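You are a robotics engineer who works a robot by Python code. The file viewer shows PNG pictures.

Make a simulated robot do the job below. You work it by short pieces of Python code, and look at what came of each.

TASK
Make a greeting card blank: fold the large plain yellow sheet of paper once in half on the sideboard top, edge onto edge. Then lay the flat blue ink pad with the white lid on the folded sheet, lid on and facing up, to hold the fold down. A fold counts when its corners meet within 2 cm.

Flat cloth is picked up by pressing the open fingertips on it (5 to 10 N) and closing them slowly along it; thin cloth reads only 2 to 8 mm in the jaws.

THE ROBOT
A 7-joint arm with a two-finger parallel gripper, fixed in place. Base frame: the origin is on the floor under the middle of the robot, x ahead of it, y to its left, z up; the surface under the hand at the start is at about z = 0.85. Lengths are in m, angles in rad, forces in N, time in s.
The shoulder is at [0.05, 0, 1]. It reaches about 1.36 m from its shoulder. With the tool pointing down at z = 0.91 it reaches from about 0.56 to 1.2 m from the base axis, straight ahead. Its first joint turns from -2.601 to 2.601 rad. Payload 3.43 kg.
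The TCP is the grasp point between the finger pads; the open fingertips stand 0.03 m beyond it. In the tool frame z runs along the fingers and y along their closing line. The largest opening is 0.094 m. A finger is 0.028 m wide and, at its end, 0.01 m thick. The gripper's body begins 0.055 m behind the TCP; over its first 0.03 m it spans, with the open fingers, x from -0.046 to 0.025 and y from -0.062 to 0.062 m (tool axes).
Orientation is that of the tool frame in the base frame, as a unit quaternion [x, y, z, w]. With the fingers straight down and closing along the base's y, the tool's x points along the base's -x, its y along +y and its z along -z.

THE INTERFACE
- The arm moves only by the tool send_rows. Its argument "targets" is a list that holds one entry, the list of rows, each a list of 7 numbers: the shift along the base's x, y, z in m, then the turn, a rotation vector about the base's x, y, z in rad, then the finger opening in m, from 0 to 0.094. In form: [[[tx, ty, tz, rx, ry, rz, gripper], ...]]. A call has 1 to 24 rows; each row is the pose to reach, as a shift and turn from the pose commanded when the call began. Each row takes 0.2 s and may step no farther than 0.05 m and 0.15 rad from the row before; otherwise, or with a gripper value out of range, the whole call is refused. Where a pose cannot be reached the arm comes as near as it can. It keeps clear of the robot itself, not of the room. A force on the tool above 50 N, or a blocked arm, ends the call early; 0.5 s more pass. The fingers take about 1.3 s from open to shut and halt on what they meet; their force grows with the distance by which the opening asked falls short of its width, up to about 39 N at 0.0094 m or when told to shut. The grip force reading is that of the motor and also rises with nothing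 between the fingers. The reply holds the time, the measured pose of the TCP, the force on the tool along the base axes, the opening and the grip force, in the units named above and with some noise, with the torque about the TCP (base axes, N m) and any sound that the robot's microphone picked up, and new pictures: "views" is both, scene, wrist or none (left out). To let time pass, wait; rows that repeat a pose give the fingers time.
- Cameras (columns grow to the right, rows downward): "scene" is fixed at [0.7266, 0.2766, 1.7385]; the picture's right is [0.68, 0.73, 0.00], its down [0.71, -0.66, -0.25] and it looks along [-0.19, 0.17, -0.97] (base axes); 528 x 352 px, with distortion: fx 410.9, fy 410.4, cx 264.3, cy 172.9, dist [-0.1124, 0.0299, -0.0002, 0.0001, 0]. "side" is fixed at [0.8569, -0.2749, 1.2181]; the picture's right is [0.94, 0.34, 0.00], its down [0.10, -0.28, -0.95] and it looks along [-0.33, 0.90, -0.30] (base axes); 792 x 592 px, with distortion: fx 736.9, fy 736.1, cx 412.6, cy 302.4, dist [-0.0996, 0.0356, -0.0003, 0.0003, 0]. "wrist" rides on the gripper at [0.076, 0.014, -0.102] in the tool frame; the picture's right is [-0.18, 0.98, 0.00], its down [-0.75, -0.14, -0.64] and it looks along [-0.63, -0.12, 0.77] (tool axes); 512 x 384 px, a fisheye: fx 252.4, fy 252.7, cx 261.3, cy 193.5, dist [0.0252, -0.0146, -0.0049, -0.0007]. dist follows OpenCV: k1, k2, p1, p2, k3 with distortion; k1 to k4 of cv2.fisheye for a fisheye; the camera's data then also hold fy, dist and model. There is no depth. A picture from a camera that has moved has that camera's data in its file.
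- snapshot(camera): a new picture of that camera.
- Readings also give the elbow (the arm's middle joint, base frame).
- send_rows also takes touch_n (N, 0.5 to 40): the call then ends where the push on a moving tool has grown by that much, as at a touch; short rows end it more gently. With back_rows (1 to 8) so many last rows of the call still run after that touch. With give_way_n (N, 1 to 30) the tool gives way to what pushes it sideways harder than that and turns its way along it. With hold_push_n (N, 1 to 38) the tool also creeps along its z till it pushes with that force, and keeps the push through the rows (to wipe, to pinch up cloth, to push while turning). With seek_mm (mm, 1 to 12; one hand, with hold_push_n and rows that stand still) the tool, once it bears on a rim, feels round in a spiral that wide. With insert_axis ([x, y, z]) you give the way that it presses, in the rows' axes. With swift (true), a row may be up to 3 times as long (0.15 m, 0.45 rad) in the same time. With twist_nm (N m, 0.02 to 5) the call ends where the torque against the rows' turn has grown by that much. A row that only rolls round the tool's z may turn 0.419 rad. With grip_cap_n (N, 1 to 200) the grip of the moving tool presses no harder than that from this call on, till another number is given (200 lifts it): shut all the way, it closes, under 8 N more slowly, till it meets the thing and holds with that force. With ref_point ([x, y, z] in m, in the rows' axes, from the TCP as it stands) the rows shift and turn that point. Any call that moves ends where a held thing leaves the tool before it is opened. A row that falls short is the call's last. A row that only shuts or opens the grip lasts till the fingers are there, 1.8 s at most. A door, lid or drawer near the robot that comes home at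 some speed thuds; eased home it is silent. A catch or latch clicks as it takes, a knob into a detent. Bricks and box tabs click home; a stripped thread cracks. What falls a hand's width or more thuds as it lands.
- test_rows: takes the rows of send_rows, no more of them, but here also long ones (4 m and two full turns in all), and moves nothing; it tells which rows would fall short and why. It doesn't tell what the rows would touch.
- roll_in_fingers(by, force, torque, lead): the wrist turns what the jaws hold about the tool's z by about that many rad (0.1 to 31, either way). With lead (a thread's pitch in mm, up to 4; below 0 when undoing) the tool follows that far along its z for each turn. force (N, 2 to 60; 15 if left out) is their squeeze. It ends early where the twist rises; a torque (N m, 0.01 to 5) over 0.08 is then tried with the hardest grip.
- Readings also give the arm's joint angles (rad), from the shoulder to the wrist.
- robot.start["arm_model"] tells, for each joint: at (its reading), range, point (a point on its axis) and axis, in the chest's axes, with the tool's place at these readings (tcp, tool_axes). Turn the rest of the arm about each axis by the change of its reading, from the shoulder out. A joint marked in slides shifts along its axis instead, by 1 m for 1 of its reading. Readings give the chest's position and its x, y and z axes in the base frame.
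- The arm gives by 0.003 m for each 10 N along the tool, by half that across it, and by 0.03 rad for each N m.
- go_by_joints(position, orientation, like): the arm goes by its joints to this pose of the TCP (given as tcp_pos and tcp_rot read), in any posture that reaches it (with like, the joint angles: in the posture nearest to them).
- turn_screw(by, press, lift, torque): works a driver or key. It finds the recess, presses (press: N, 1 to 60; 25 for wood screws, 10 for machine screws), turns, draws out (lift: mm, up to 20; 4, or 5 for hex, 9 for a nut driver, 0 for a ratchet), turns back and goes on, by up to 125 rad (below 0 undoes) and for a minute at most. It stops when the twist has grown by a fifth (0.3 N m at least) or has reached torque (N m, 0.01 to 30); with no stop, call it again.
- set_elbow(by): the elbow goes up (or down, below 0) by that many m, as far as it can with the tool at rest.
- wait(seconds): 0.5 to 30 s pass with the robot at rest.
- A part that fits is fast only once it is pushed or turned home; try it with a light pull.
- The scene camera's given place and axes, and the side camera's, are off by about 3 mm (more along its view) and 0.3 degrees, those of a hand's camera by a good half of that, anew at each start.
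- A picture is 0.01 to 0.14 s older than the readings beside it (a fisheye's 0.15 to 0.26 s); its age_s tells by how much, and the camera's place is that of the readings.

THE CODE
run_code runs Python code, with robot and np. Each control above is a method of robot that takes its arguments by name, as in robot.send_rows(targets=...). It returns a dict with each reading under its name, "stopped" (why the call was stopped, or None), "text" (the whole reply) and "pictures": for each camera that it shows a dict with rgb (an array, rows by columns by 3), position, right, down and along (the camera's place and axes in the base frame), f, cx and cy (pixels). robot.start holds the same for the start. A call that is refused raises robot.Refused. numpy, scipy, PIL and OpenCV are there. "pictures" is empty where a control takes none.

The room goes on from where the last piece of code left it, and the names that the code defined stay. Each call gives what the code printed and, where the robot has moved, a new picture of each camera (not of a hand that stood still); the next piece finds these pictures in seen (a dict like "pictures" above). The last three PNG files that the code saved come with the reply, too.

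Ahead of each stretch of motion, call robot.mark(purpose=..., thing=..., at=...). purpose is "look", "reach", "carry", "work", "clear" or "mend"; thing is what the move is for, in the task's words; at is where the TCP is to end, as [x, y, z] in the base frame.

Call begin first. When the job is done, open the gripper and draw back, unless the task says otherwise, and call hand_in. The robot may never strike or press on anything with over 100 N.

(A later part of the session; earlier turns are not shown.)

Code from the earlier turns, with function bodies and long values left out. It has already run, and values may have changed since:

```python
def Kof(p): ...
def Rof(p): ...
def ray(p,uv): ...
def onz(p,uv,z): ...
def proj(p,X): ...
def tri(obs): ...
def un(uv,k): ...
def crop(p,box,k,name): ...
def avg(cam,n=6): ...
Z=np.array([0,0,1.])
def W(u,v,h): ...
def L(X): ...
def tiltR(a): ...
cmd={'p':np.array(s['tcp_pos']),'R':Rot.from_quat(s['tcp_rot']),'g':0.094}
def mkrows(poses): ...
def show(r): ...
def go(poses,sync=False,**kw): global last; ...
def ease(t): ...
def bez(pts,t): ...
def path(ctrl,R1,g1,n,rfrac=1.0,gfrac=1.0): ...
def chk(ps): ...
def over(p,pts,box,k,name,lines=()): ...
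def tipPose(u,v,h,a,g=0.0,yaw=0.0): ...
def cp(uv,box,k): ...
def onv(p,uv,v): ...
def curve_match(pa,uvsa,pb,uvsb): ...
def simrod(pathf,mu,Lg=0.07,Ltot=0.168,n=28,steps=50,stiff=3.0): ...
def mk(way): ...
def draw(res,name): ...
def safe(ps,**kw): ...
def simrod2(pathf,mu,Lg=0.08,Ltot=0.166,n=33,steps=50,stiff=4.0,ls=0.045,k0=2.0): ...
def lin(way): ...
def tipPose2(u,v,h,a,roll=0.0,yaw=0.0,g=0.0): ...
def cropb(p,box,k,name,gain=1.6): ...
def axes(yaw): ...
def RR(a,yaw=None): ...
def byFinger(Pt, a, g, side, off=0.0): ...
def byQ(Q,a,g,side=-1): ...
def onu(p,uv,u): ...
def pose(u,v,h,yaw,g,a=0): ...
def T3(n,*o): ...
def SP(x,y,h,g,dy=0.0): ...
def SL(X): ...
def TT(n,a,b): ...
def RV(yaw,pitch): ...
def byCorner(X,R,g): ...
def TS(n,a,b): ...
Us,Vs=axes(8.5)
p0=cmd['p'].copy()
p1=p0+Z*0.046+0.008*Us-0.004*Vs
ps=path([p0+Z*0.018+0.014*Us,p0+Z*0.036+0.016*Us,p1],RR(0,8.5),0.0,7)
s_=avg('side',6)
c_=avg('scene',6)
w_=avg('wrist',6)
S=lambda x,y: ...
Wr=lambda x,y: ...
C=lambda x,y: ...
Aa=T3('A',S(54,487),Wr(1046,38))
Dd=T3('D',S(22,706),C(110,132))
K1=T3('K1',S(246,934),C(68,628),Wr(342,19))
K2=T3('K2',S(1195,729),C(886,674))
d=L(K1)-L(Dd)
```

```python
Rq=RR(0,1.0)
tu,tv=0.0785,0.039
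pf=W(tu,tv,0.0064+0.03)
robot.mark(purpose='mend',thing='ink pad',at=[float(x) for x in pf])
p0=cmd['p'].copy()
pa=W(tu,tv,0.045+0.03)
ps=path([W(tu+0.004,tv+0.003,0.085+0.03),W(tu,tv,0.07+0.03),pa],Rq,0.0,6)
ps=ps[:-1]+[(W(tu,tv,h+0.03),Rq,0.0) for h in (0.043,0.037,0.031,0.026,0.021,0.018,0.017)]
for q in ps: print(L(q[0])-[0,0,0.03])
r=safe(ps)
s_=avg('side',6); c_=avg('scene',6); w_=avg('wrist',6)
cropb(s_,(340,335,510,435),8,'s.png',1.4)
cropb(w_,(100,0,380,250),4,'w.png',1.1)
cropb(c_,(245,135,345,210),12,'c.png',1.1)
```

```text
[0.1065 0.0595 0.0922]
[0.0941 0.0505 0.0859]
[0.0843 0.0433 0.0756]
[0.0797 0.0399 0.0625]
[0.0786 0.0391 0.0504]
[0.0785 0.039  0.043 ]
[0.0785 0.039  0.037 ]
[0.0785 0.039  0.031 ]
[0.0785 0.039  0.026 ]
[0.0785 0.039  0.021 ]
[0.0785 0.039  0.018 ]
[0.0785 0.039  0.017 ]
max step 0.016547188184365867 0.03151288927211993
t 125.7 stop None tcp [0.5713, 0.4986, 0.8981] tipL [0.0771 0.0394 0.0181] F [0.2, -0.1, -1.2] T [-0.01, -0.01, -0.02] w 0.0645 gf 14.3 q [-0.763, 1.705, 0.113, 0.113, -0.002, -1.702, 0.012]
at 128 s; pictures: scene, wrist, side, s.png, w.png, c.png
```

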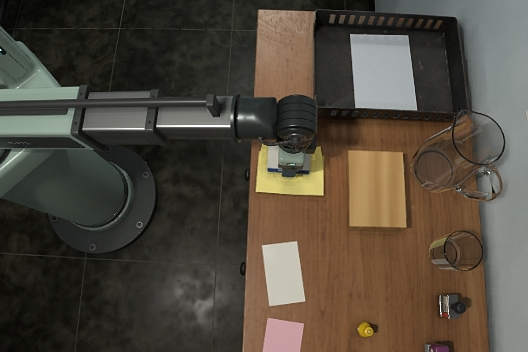

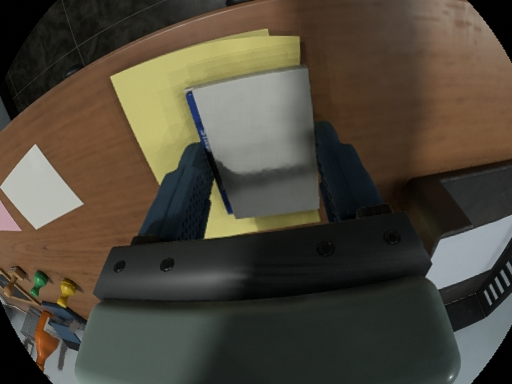

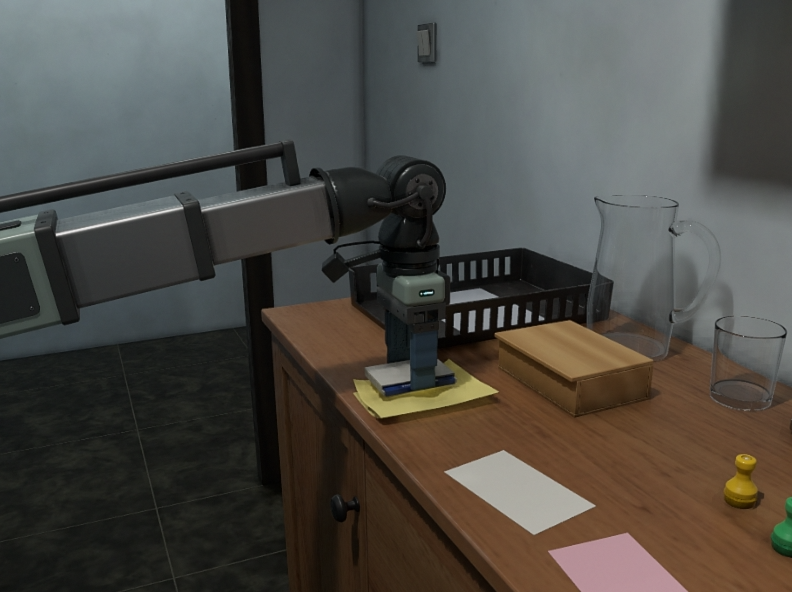

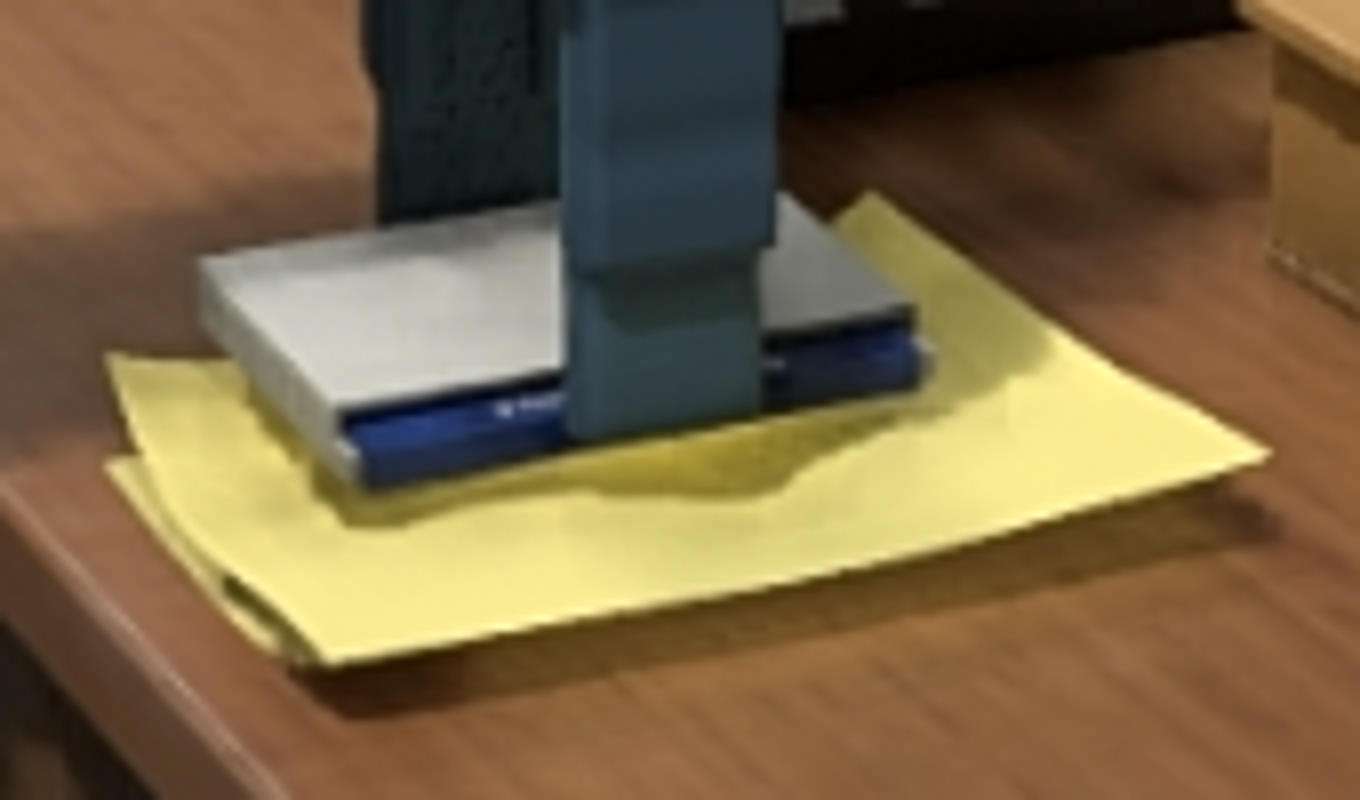

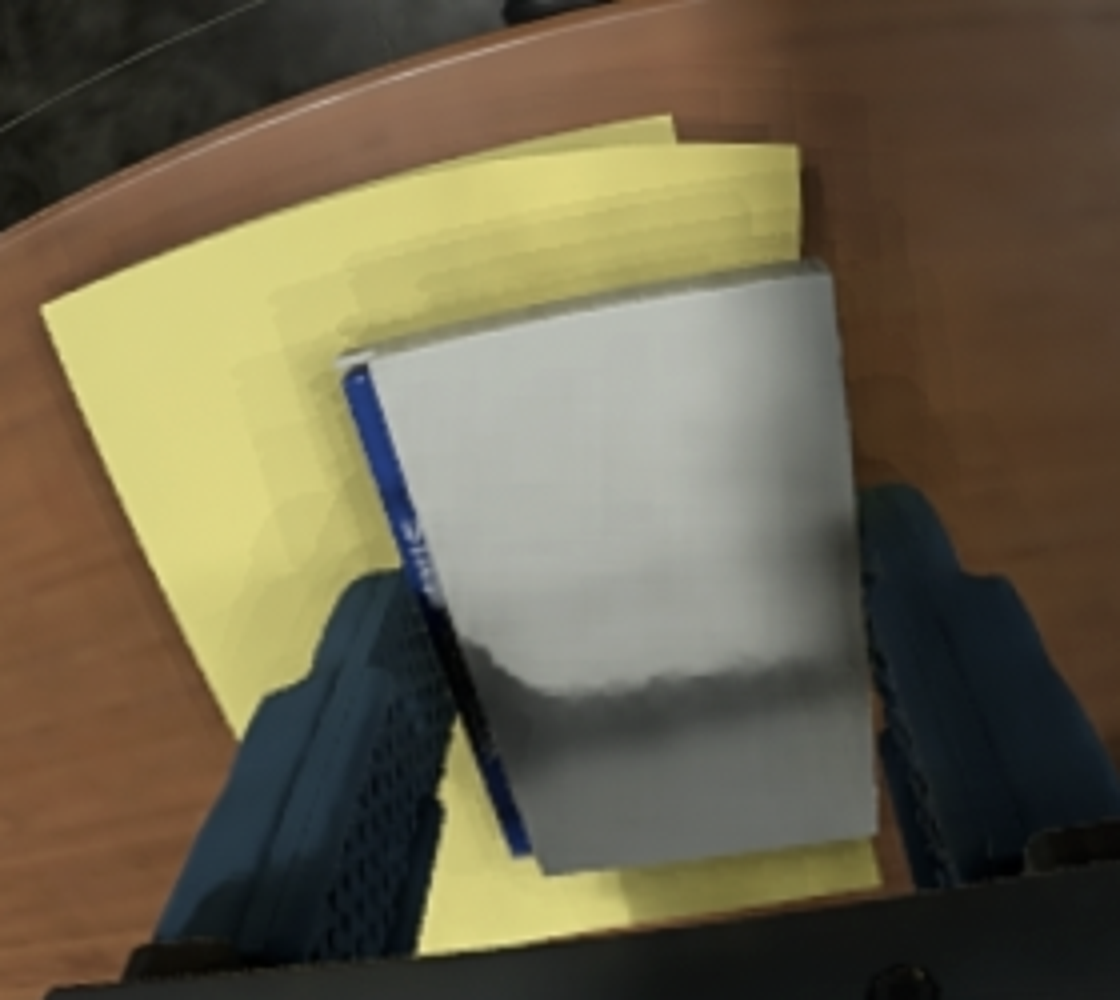

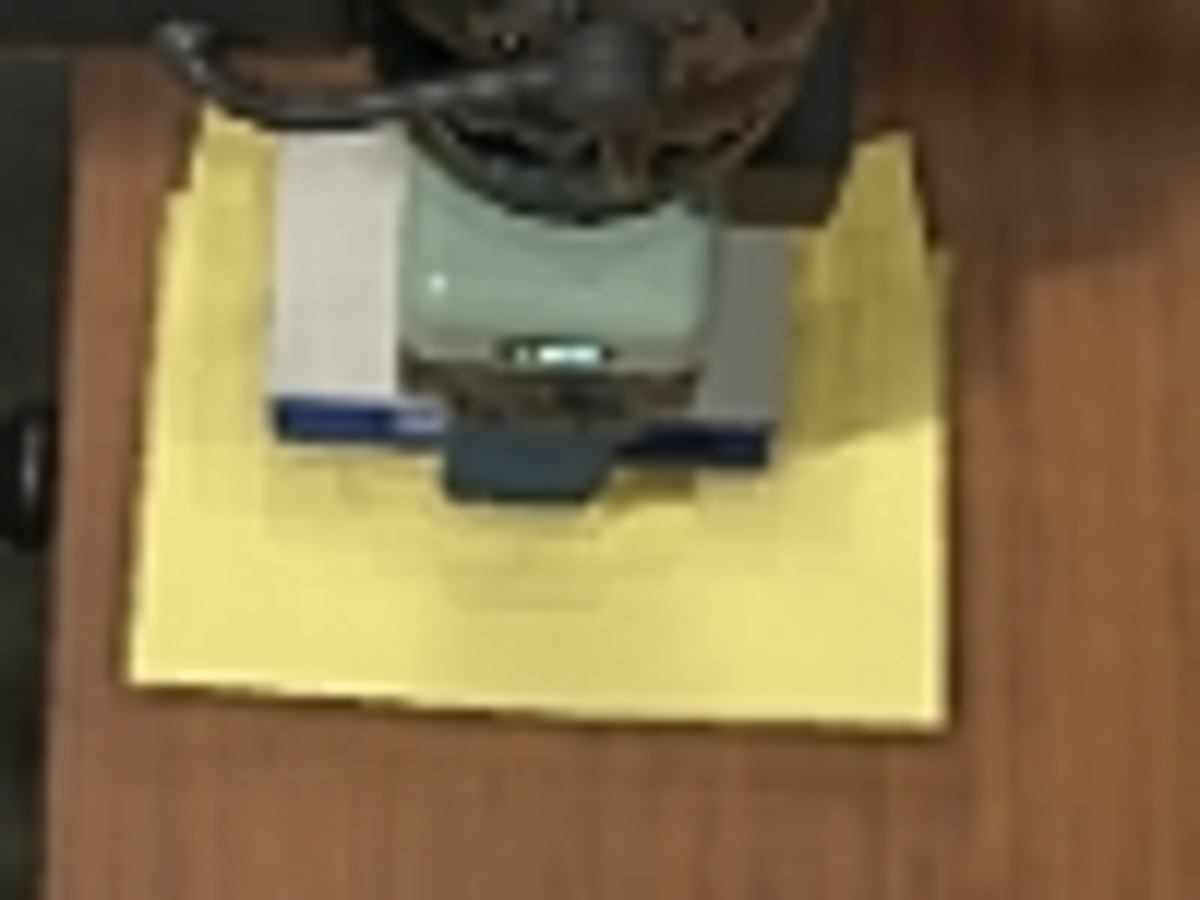

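```python
S=lambda x,y:(s_,cp((x,y),(340,335),8)); Wr=lambda x,y:(w_,cp((x,y),(100,0),4)); C=lambda x,y:(c_,cp((x,y),(245,135),12))
Aa=T3('A',S(103,352),Wr(799,145),C(205,105))
Dd=T3('D',S(102,462),C(168,192),Wr(671,113))
K1=T3('K1',S(328,666),C(130,683),Wr(40,307))
K2=T3('K2',S(1275,456),C(948,724))
Bb=T3('B',S(872,188),C(908,130),Wr(880,885))
Bb=T3('B',S(872,188),C(908,130))
Cc=onz(*C(950,250),0.851);print('C',L(Cc), 'pred',L(Dd+(K2-K1)))
print('AD',np.linalg.norm(Aa-Dd),L(Aa)-L(Dd),'BC',np.linalg.norm(Bb-Cc),L(Bb)-L(Cc))
T3('pad corner',S(197,260),Wr(832,272))
```

```text
A [ 0.048  -0.0243  0.0127] [0.0014, 0.0016, 0.0026]
D [ 0.0629 -0.0299  0.0016] [0.0018, 0.0027, 0.0011]
K1 [ 0.1595 -0.0279  0.011 ] [0.0014, 0.0024, 0.0012]
K2 [0.1557 0.1191 0.0159] [0.0013, 0.0013]
B [0.0439 0.106  0.0191] [0.0017, 0.0019, 0.0009]
B [0.0444 0.1057 0.0189] [0.0017, 0.0017]
C [0.0605 0.1154 0.001 ] pred [0.0591 0.1171 0.0065]
AD 0.019392901482235866 [-0.0149  0.0056  0.0111] BC 0.025946507981845394 [-0.0161 -0.0097  0.0179]
pad corner [ 0.0463 -0.0074  0.0243] [0.0005, 0.0005]
at 128 s; pictures: none, as the robot has not moved
```

```python
robot.mark(purpose='carry',thing='ink pad',at=[float(x) for x in W(tu,tv,0.0364)])
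ps=[(W(tu,tv,h+0.03),Rq,0.0) for h in (0.014,0.011,0.008,0.006,0.004,0.0025,0.001,0.0)]
r=safe(ps,touch_n=14)
s_=avg('side',6); c_=avg('scene',6); w_=avg('wrist',6)
cropb(s_,(340,335,510,435),8,'s.png',1.4)
cropb(w_,(100,0,380,250),4,'w.png',1.1)
cropb(c_,(245,135,345,210),12,'c.png',1.1)
```

```text
max step 0.0030000000000000027 0.0
t 129.9 stop None tcp [0.5726, 0.4965, 0.8848] tipL [0.0798 0.039  0.0048] F [3.9, -3.7, 10.5] T [-0.31, -0.19, 0.03] w 0.0645 gf 14.4 q [-0.763, 1.688, 0.113, 0.113, -0.012, -1.686, 0.012]
at 132 s; pictures: scene, wrist, side, s.png, w.png, c.png
```

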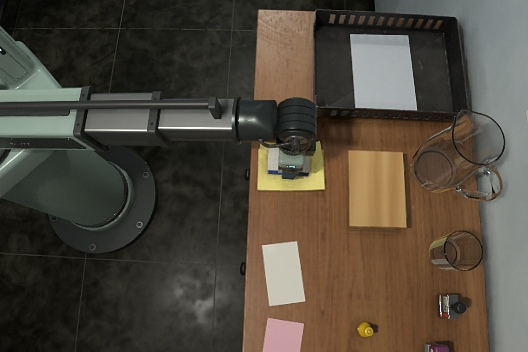

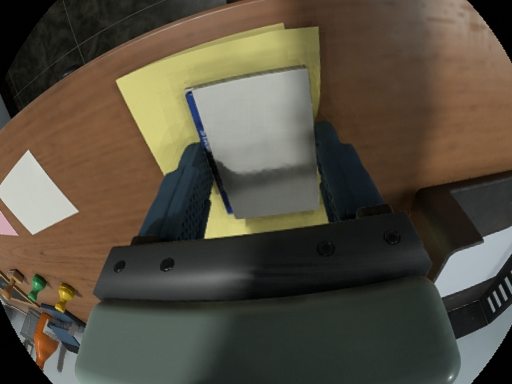

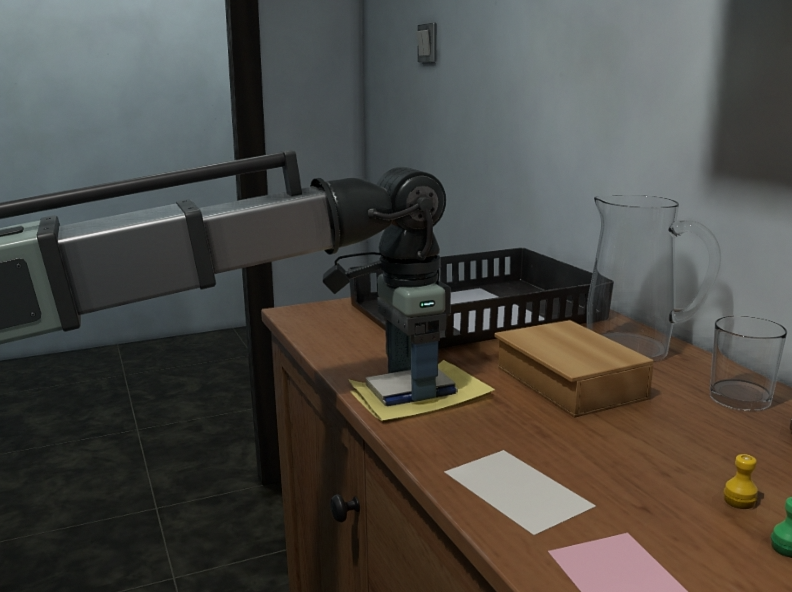

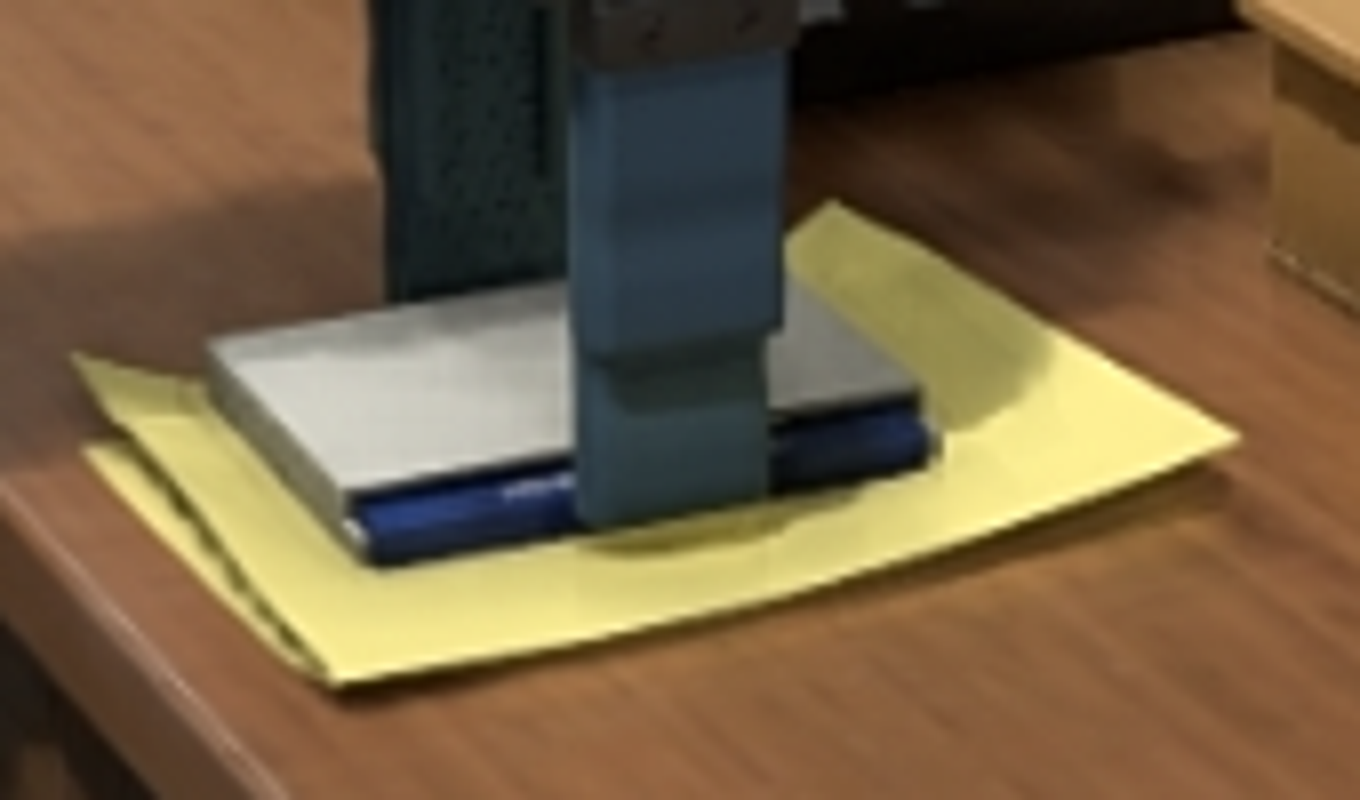

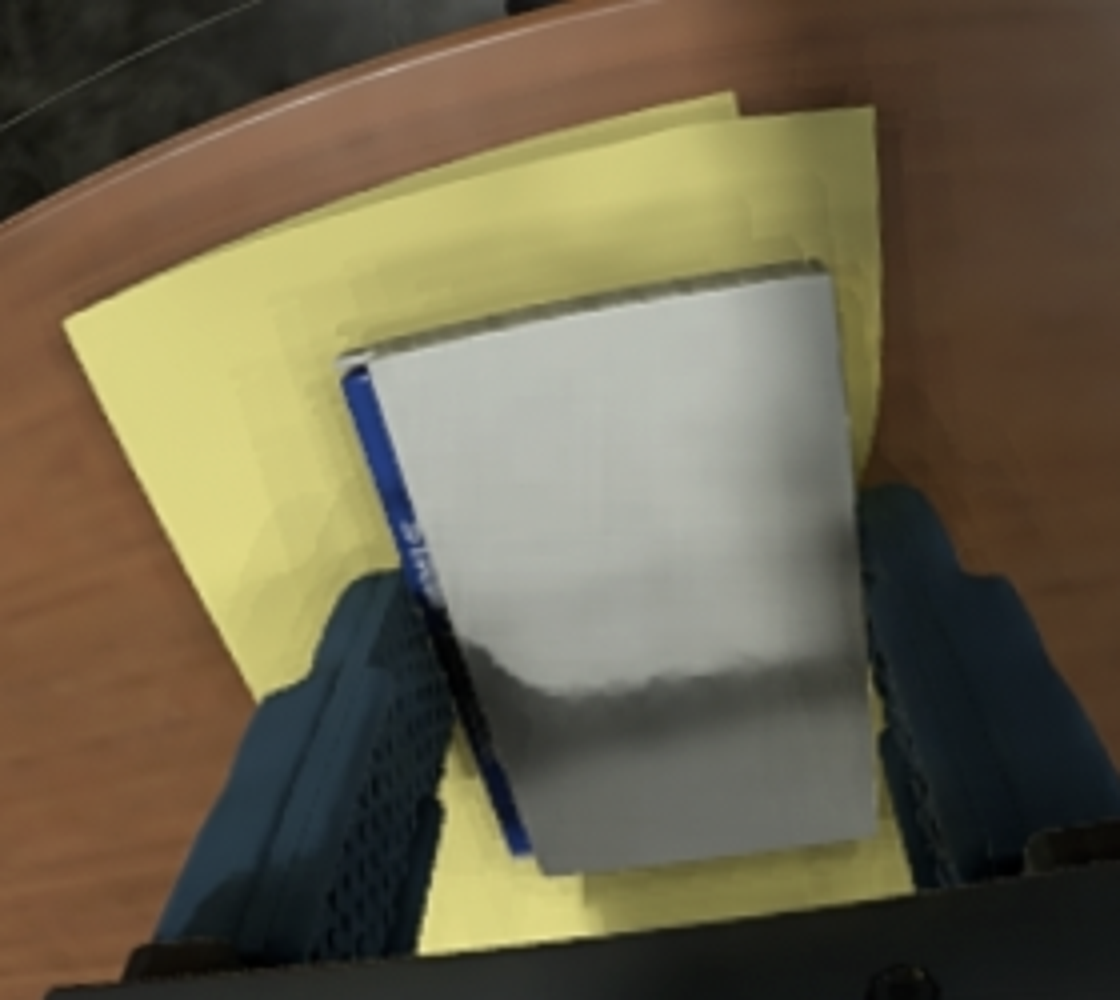

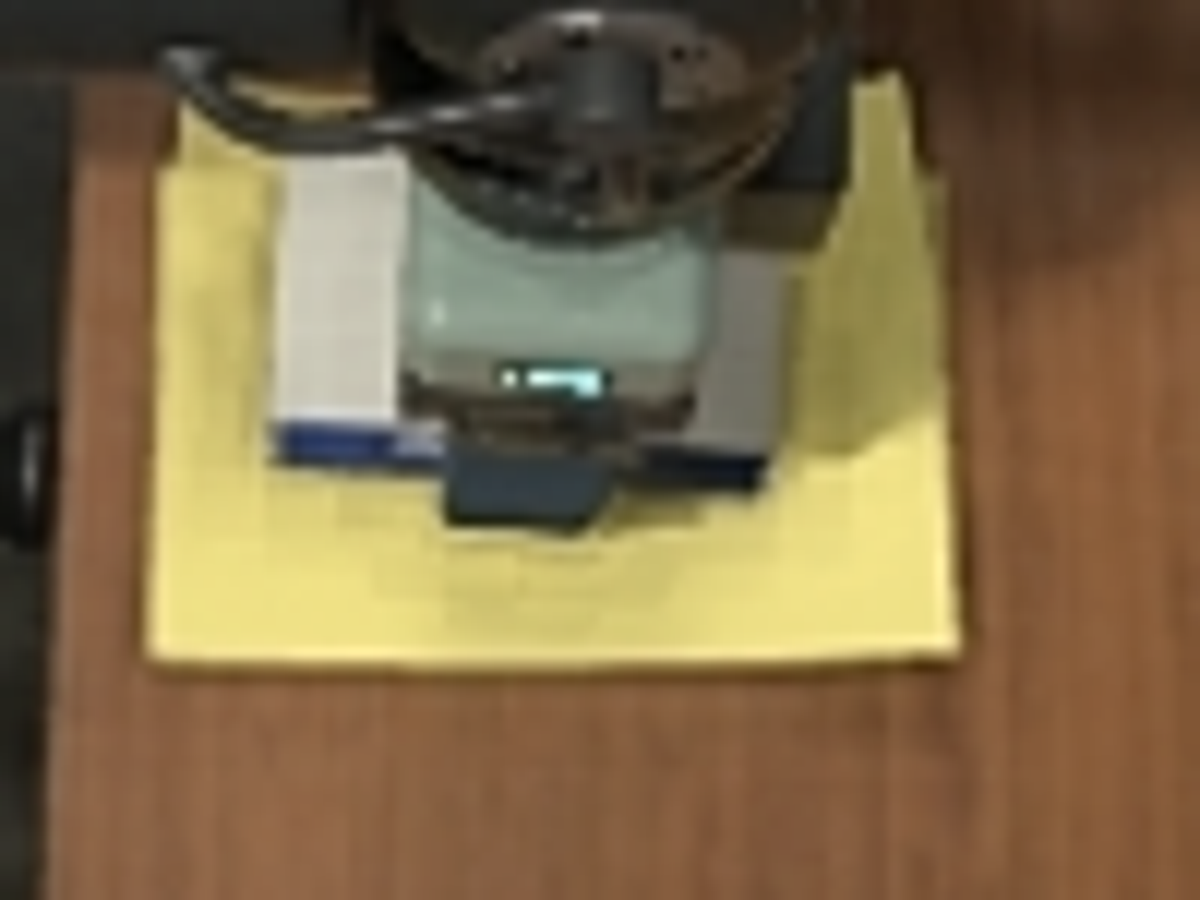

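```python
Aa=T3('A',S(70,351),Wr(875,106))
Dd=T3('D',S(78,448),C(157,168),Wr(734,91))
K1=T3('K1',S(338,686),C(146,660),Wr(61,321))
K2=T3('K2',S(1243,436),C(962,652))
Bb=T3('B',S(836,197),C(898,66))
Cc=onz(*C(945,172),0.851);print('C',L(Cc), 'pred',L(Dd+(K2-K1)))
print('AD',np.linalg.norm(Aa-Dd),L(Aa)-L(Dd),'BC',np.linalg.norm(Bb-Cc),L(Bb)-L(Cc))
T3('pad corner',S(207,342),Wr(832,272))
Dd2=T3('D',S(78,448),Wr(734,91));print(np.linalg.norm(Aa-Dd2),L(Aa)-L(Dd2))
print(np.linalg.norm(K1-Dd),np.linalg.norm(K1-Aa),np.linalg.norm(K2-Cc),np.linalg.norm(K2-Bb))
```

```text
A [ 0.0413 -0.0273  0.0105] [0.0012, 0.0012]
D [ 0.0577 -0.0324  0.002 ] [0.0021, 0.0028, 0.0013]
K1 [ 0.154  -0.0252  0.0052] [0.002, 0.0028, 0.001]
K2 [0.1415 0.1215 0.0128] [0.0014, 0.0014]
B [0.0301 0.1048 0.0122] [0.0028, 0.0028]
C [0.0451 0.1136 0.001 ] pred [0.0452 0.1143 0.0097]
AD 0.019192699816701703 [-0.0165  0.0051  0.0085] BC 0.02077941801715931 [-0.0151 -0.0088  0.0112]
pad corner [ 0.0487 -0.0073  0.0116] [0.001, 0.001]
D [ 0.0568 -0.0308  0.0013] [0.0008, 0.0008]
0.018372380912180325 [-0.0155  0.0035  0.0092]
0.096616374246734 0.11289944551697001 0.09737761716395436 0.11265711237827196
at 132 s; pictures: none, as the robot has not moved
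```

```python
Us,Vs=axes(4.5)
p0=cmd['p'].copy()
p1=p0+0.014*Us
robot.mark(purpose='work',thing='yellow sheet of paper',at=[float(x) for x in p1+Z*0.005])
ps=[(p0+0.014*Us*ease(i/6),Rq,0.0) for i in range(1,7)]
r=safe(ps)
def look():
    global s_,c_,w_
    s_=avg('side',6); c_=avg('scene',6); w_=avg('wrist',6)
    cropb(s_,(340,335,510,435),8,'s.png',1.4)
    cropb(w_,(100,0,380,250),4,'w.png',1.1)
    cropb(c_,(245,135,345,210),12,'c.png',1.1)
look()
```

```text
max step 0.0033703703703703695 0.0
t 133.5 stop None tcp [0.5811, 0.4875, 0.8834] tipL [0.0918 0.0393 0.0034] F [-1.9, 1.1, 15.0] T [-0.08, 0.08, -0.01] w 0.0645 gf 14.6 q [-0.744, 1.686, 0.112, 0.112, 0.0, -1.682, -0.007]
at 135 s; pictures: scene, wrist, side, s.png, w.png, c.png
```

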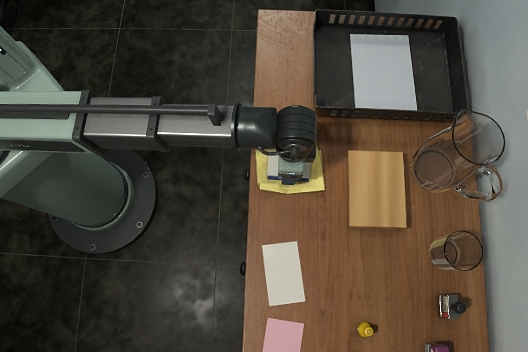

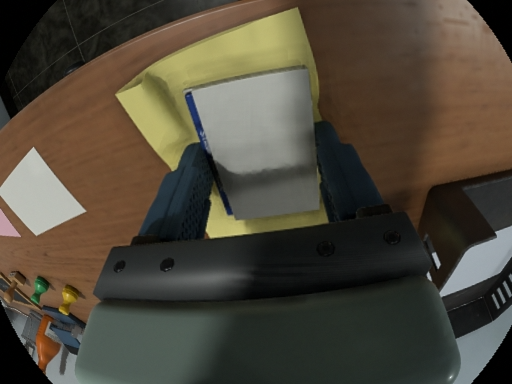

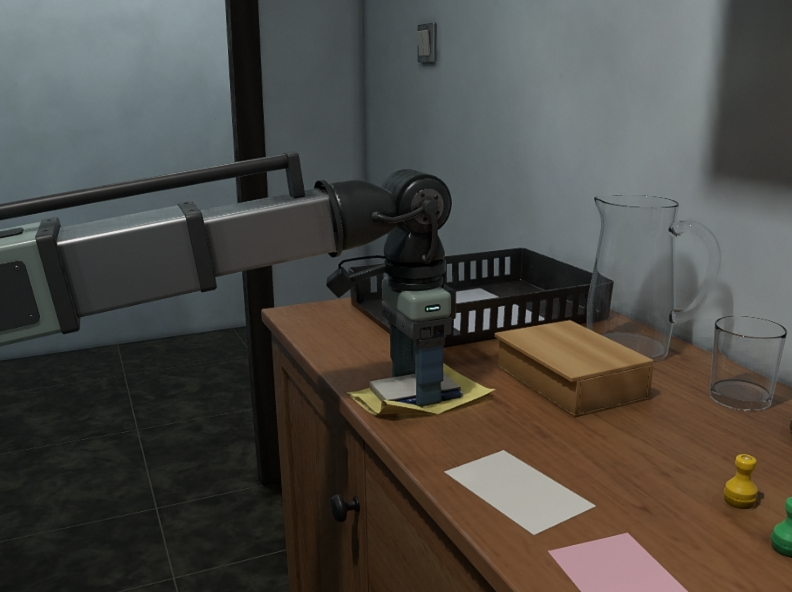

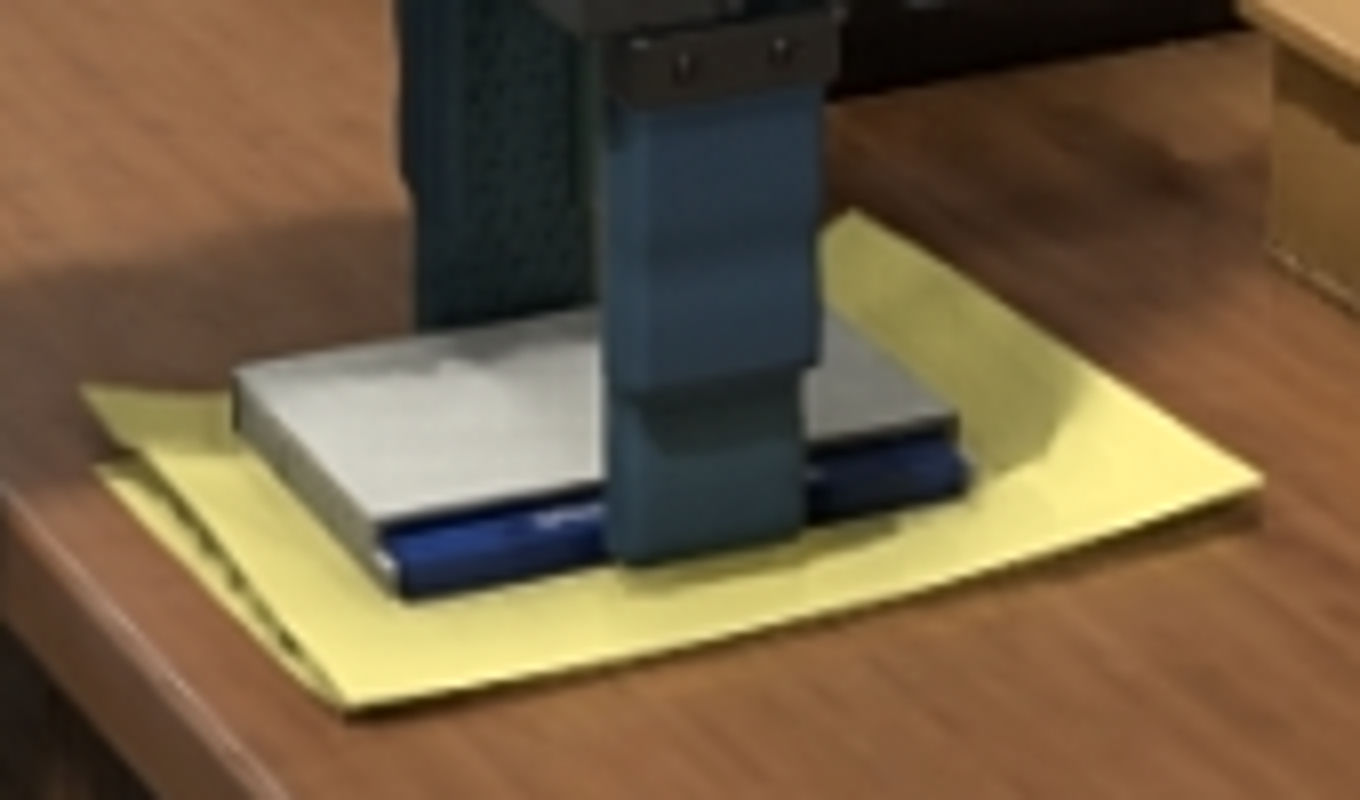

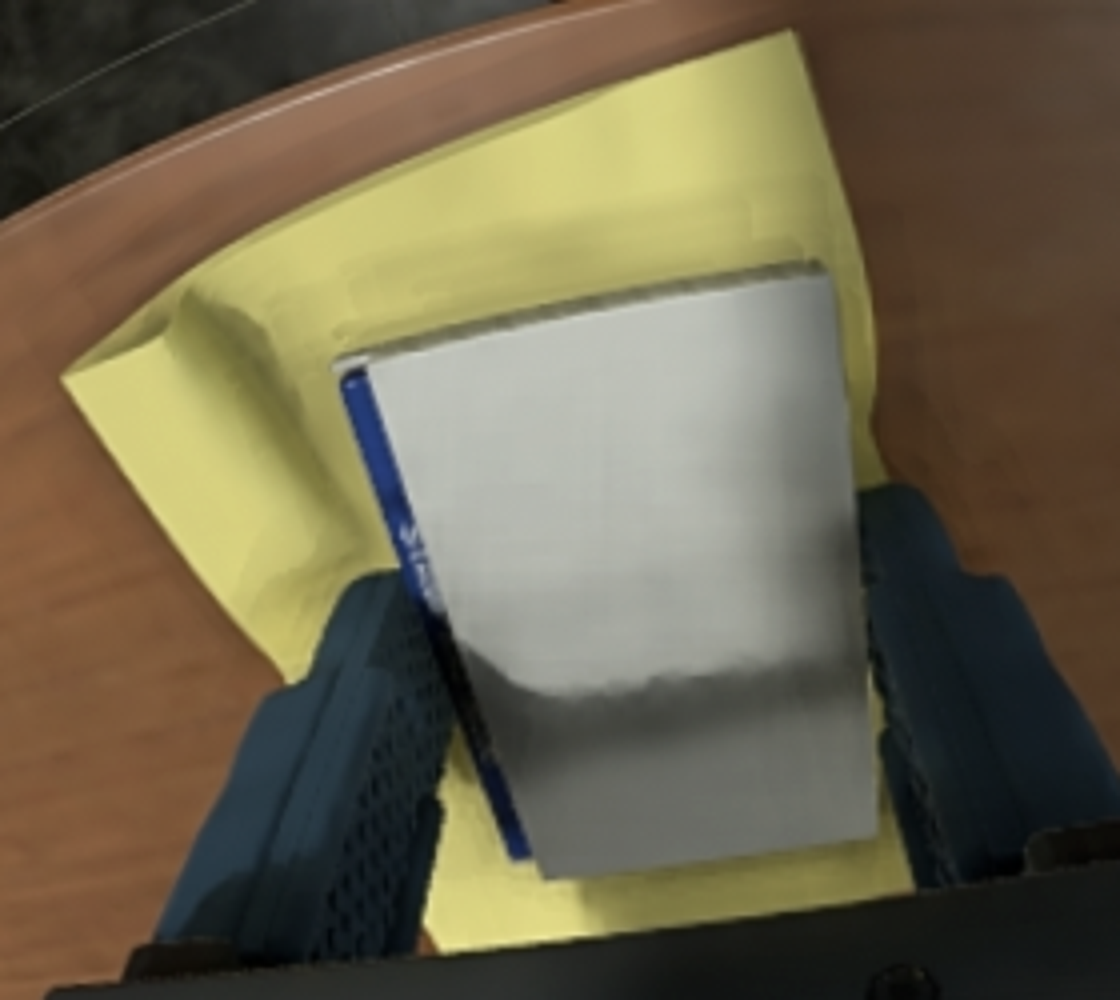

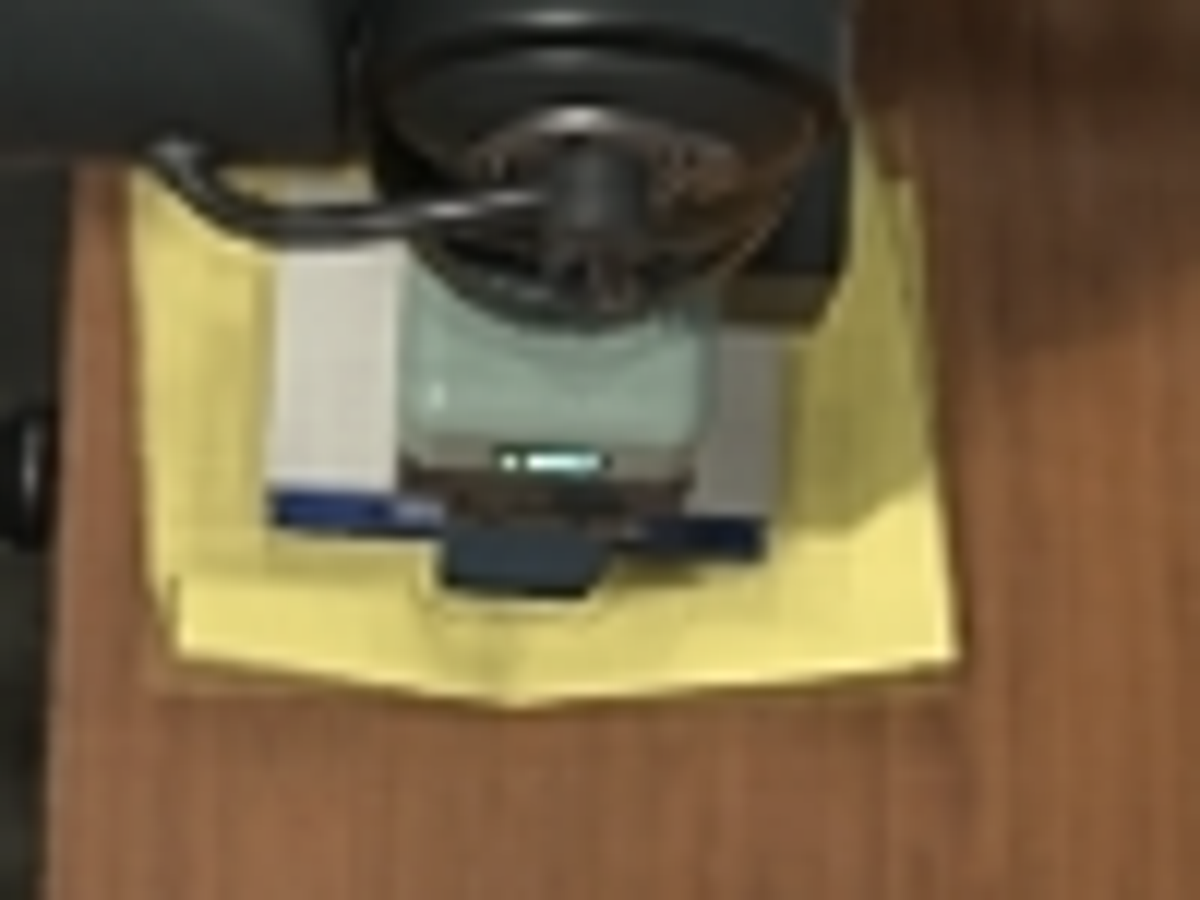

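```python
look()
r=robot.snapshot(camera='side'); print(r['text'][:600])
```

```text
taken
at 142 s; pictures: s.png, w.png, c.png
```

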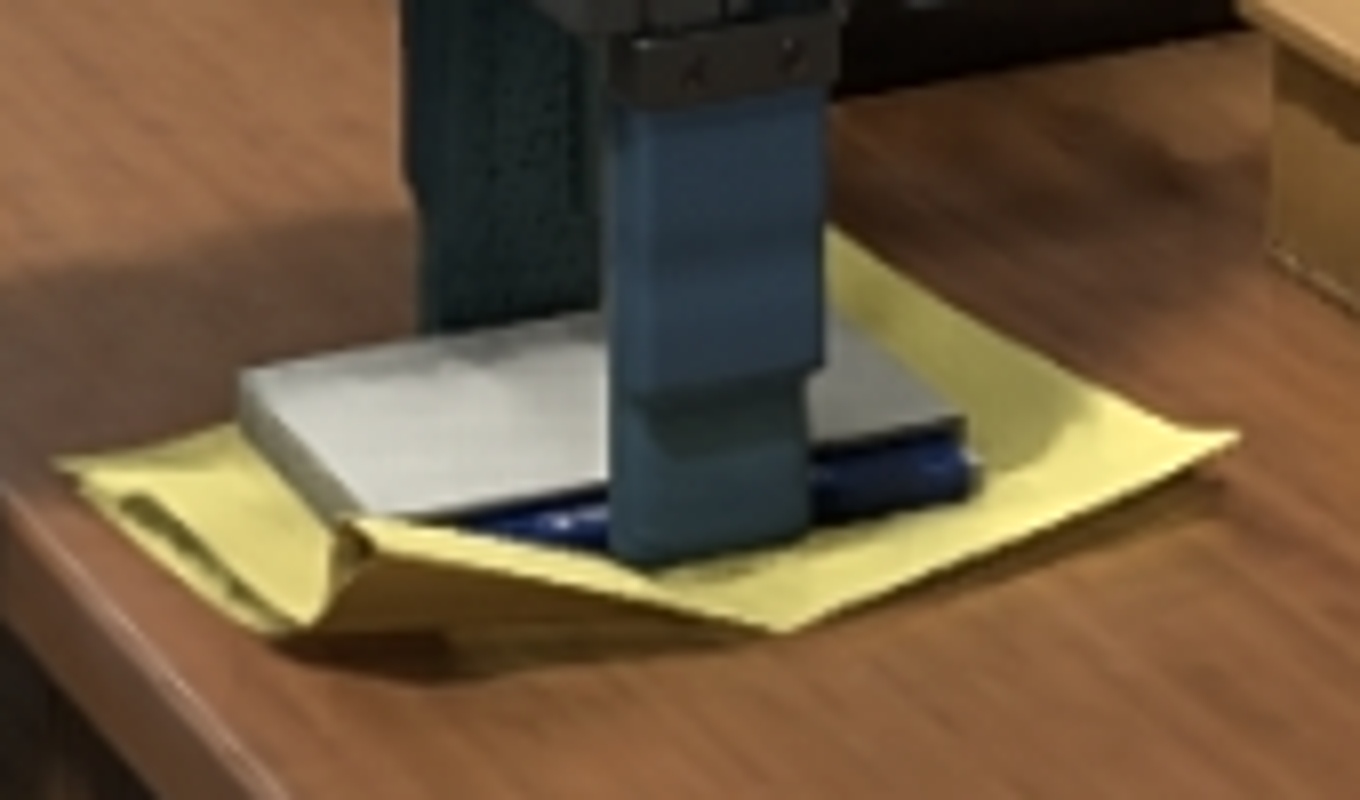

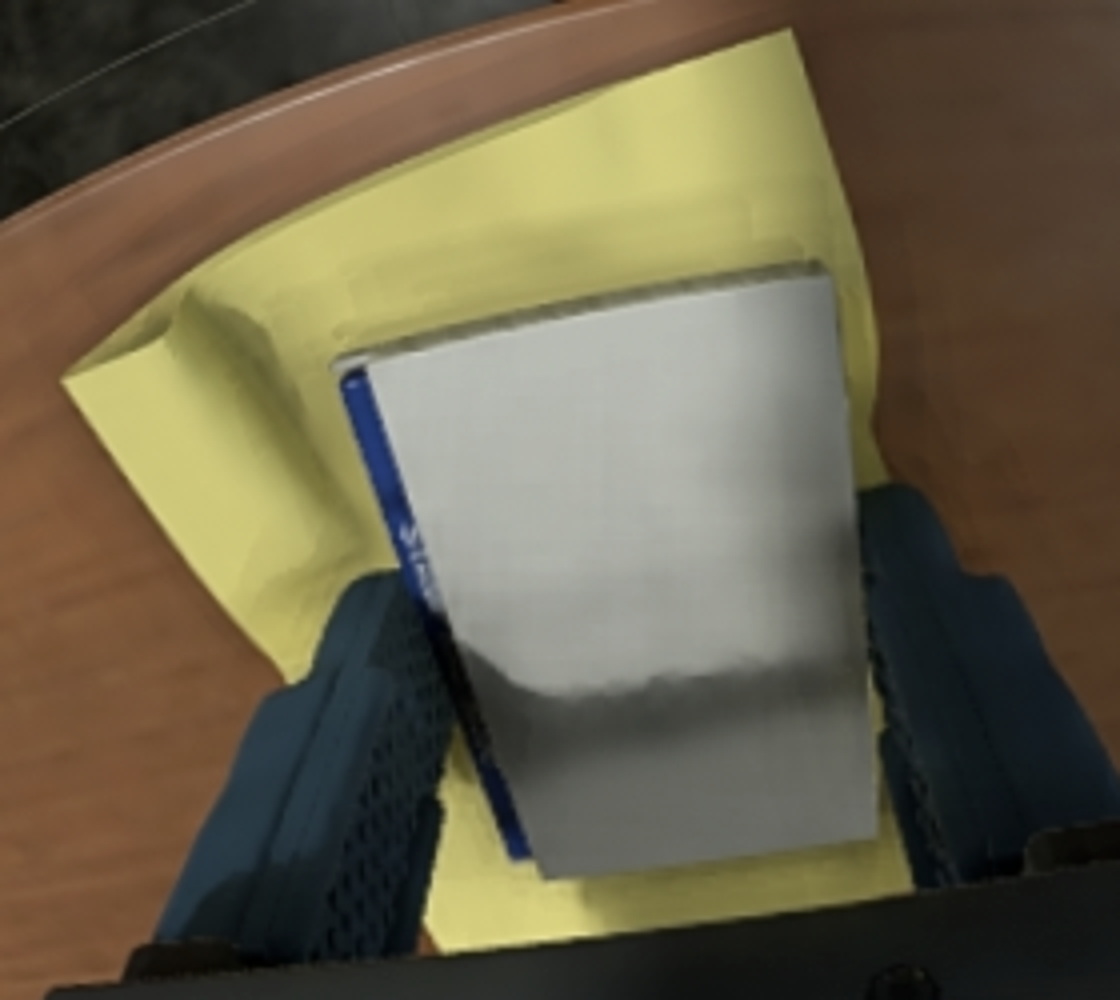

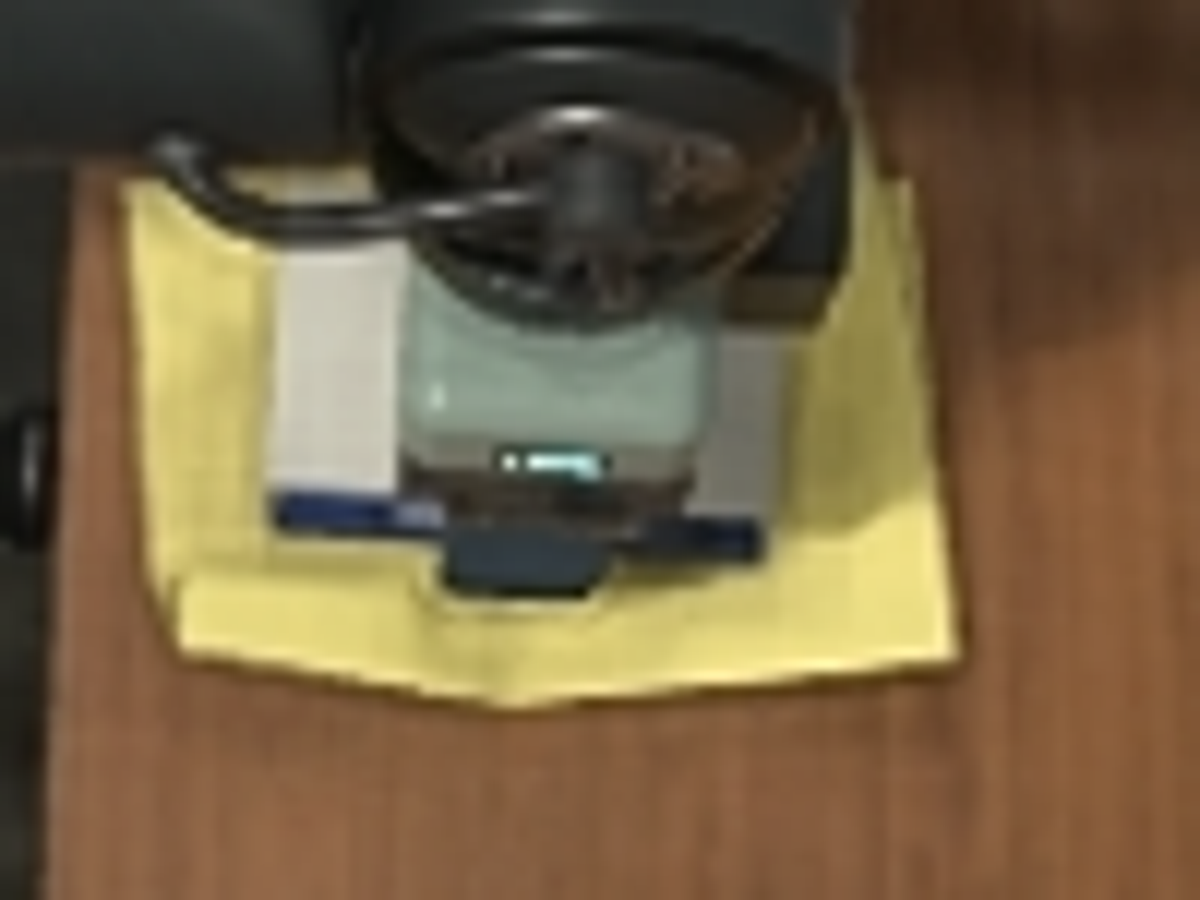

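```python
Aa=T3('A',S(46,463),Wr(793,27),C(122,180))
print('D',L(onz(*S(76,488),0.851)))
K1=T3('K1',S(374,551),C(178,652),Wr(60,379))
T3('hump',S(340,520),Wr(168,338),C(180,578))
Km_=T3('Kmid',S(785,633),C(510,710))
K2=T3('K2',S(1243,434),C(960,657))
Cc=onz(*C(912,180),0.851);print('C',L(Cc))
for h in (0.005,0.01,0.015): print('B edge',L(onz(*C(852,95),0.85+h)),L(onz(*S(826,222),0.85+h)))
curve_match(s_,[S(826,222)[1],S(950,305)[1],S(1090,385)[1]],c_,[C(*q)[1] for q in ((850,80),(880,190),(905,300),(930,430),(945,550))])
T3('pad corner',S(238,372),Wr(832,274))
T3('pad corner',S(962,415),C(768,520))
```

```text
A [ 0.062  -0.0392  0.0027] [0.0026, 0.0004, 0.0023]
D [ 0.0702 -0.0344  0.001 ]
K1 [ 0.156  -0.0201  0.0251] [0.0017, 0.0016, 0.0007]
hump [ 0.1414 -0.0203  0.0231] [0.0023, 0.0013, 0.0025]
Kmid [0.1575 0.0406 0.003 ] [0.0015, 0.0015]
K2 [0.1426 0.1209 0.0137] [0.0013, 0.0013]
C [0.0473 0.1075 0.001 ]
B edge [0.0328 0.0947 0.005 ] [0.0246 0.1086 0.005 ]
B edge [0.0346 0.0942 0.01  ] [0.0359 0.1035 0.01  ]
B edge [0.0363 0.0937 0.015 ] [0.0471 0.0983 0.015 ]
[0.048  0.0979 0.0154] [0.0, 0.0]
[0.0756 0.1067 0.0104] [0.0, 0.0]
[0.1089 0.1144 0.0089] [0.0, 0.0]
pad corner [ 0.0623 -0.0074  0.0119] [0.0014, 0.0014]
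pad corner [0.1204 0.085  0.0138] [0.0021, 0.0021]
at 142 s; pictures: none, as the robot has not moved
```

```python
p0=cmd['p'].copy(); print(L(p0))
p1=p0+Z*0.0058-0.0007*Us
robot.mark(purpose='mend',thing='ink pad',at=[float(x) for x in p1])
r=safe([(p0+(p1-p0)*t,Rq,0.0) for t in (0.4,0.8,1.0)])
import time; time.sleep(1.5)
look()
```

```text
[0.0925 0.0401 0.03  ]
max step 0.0023368354670365576 0.0
t 143.3 stop None tcp [0.5822, 0.4883, 0.8877] tipL [0.092  0.0406 0.0077] F [0.3, -0.1, 0.5] T [-0.03, 0.0, 0.01] w 0.0645 gf 14.4 q [-0.744, 1.689, 0.113, 0.113, -0.002, -1.688, -0.007]
at 147 s; pictures: scene, wrist, side, s.png, w.png, c.png
```

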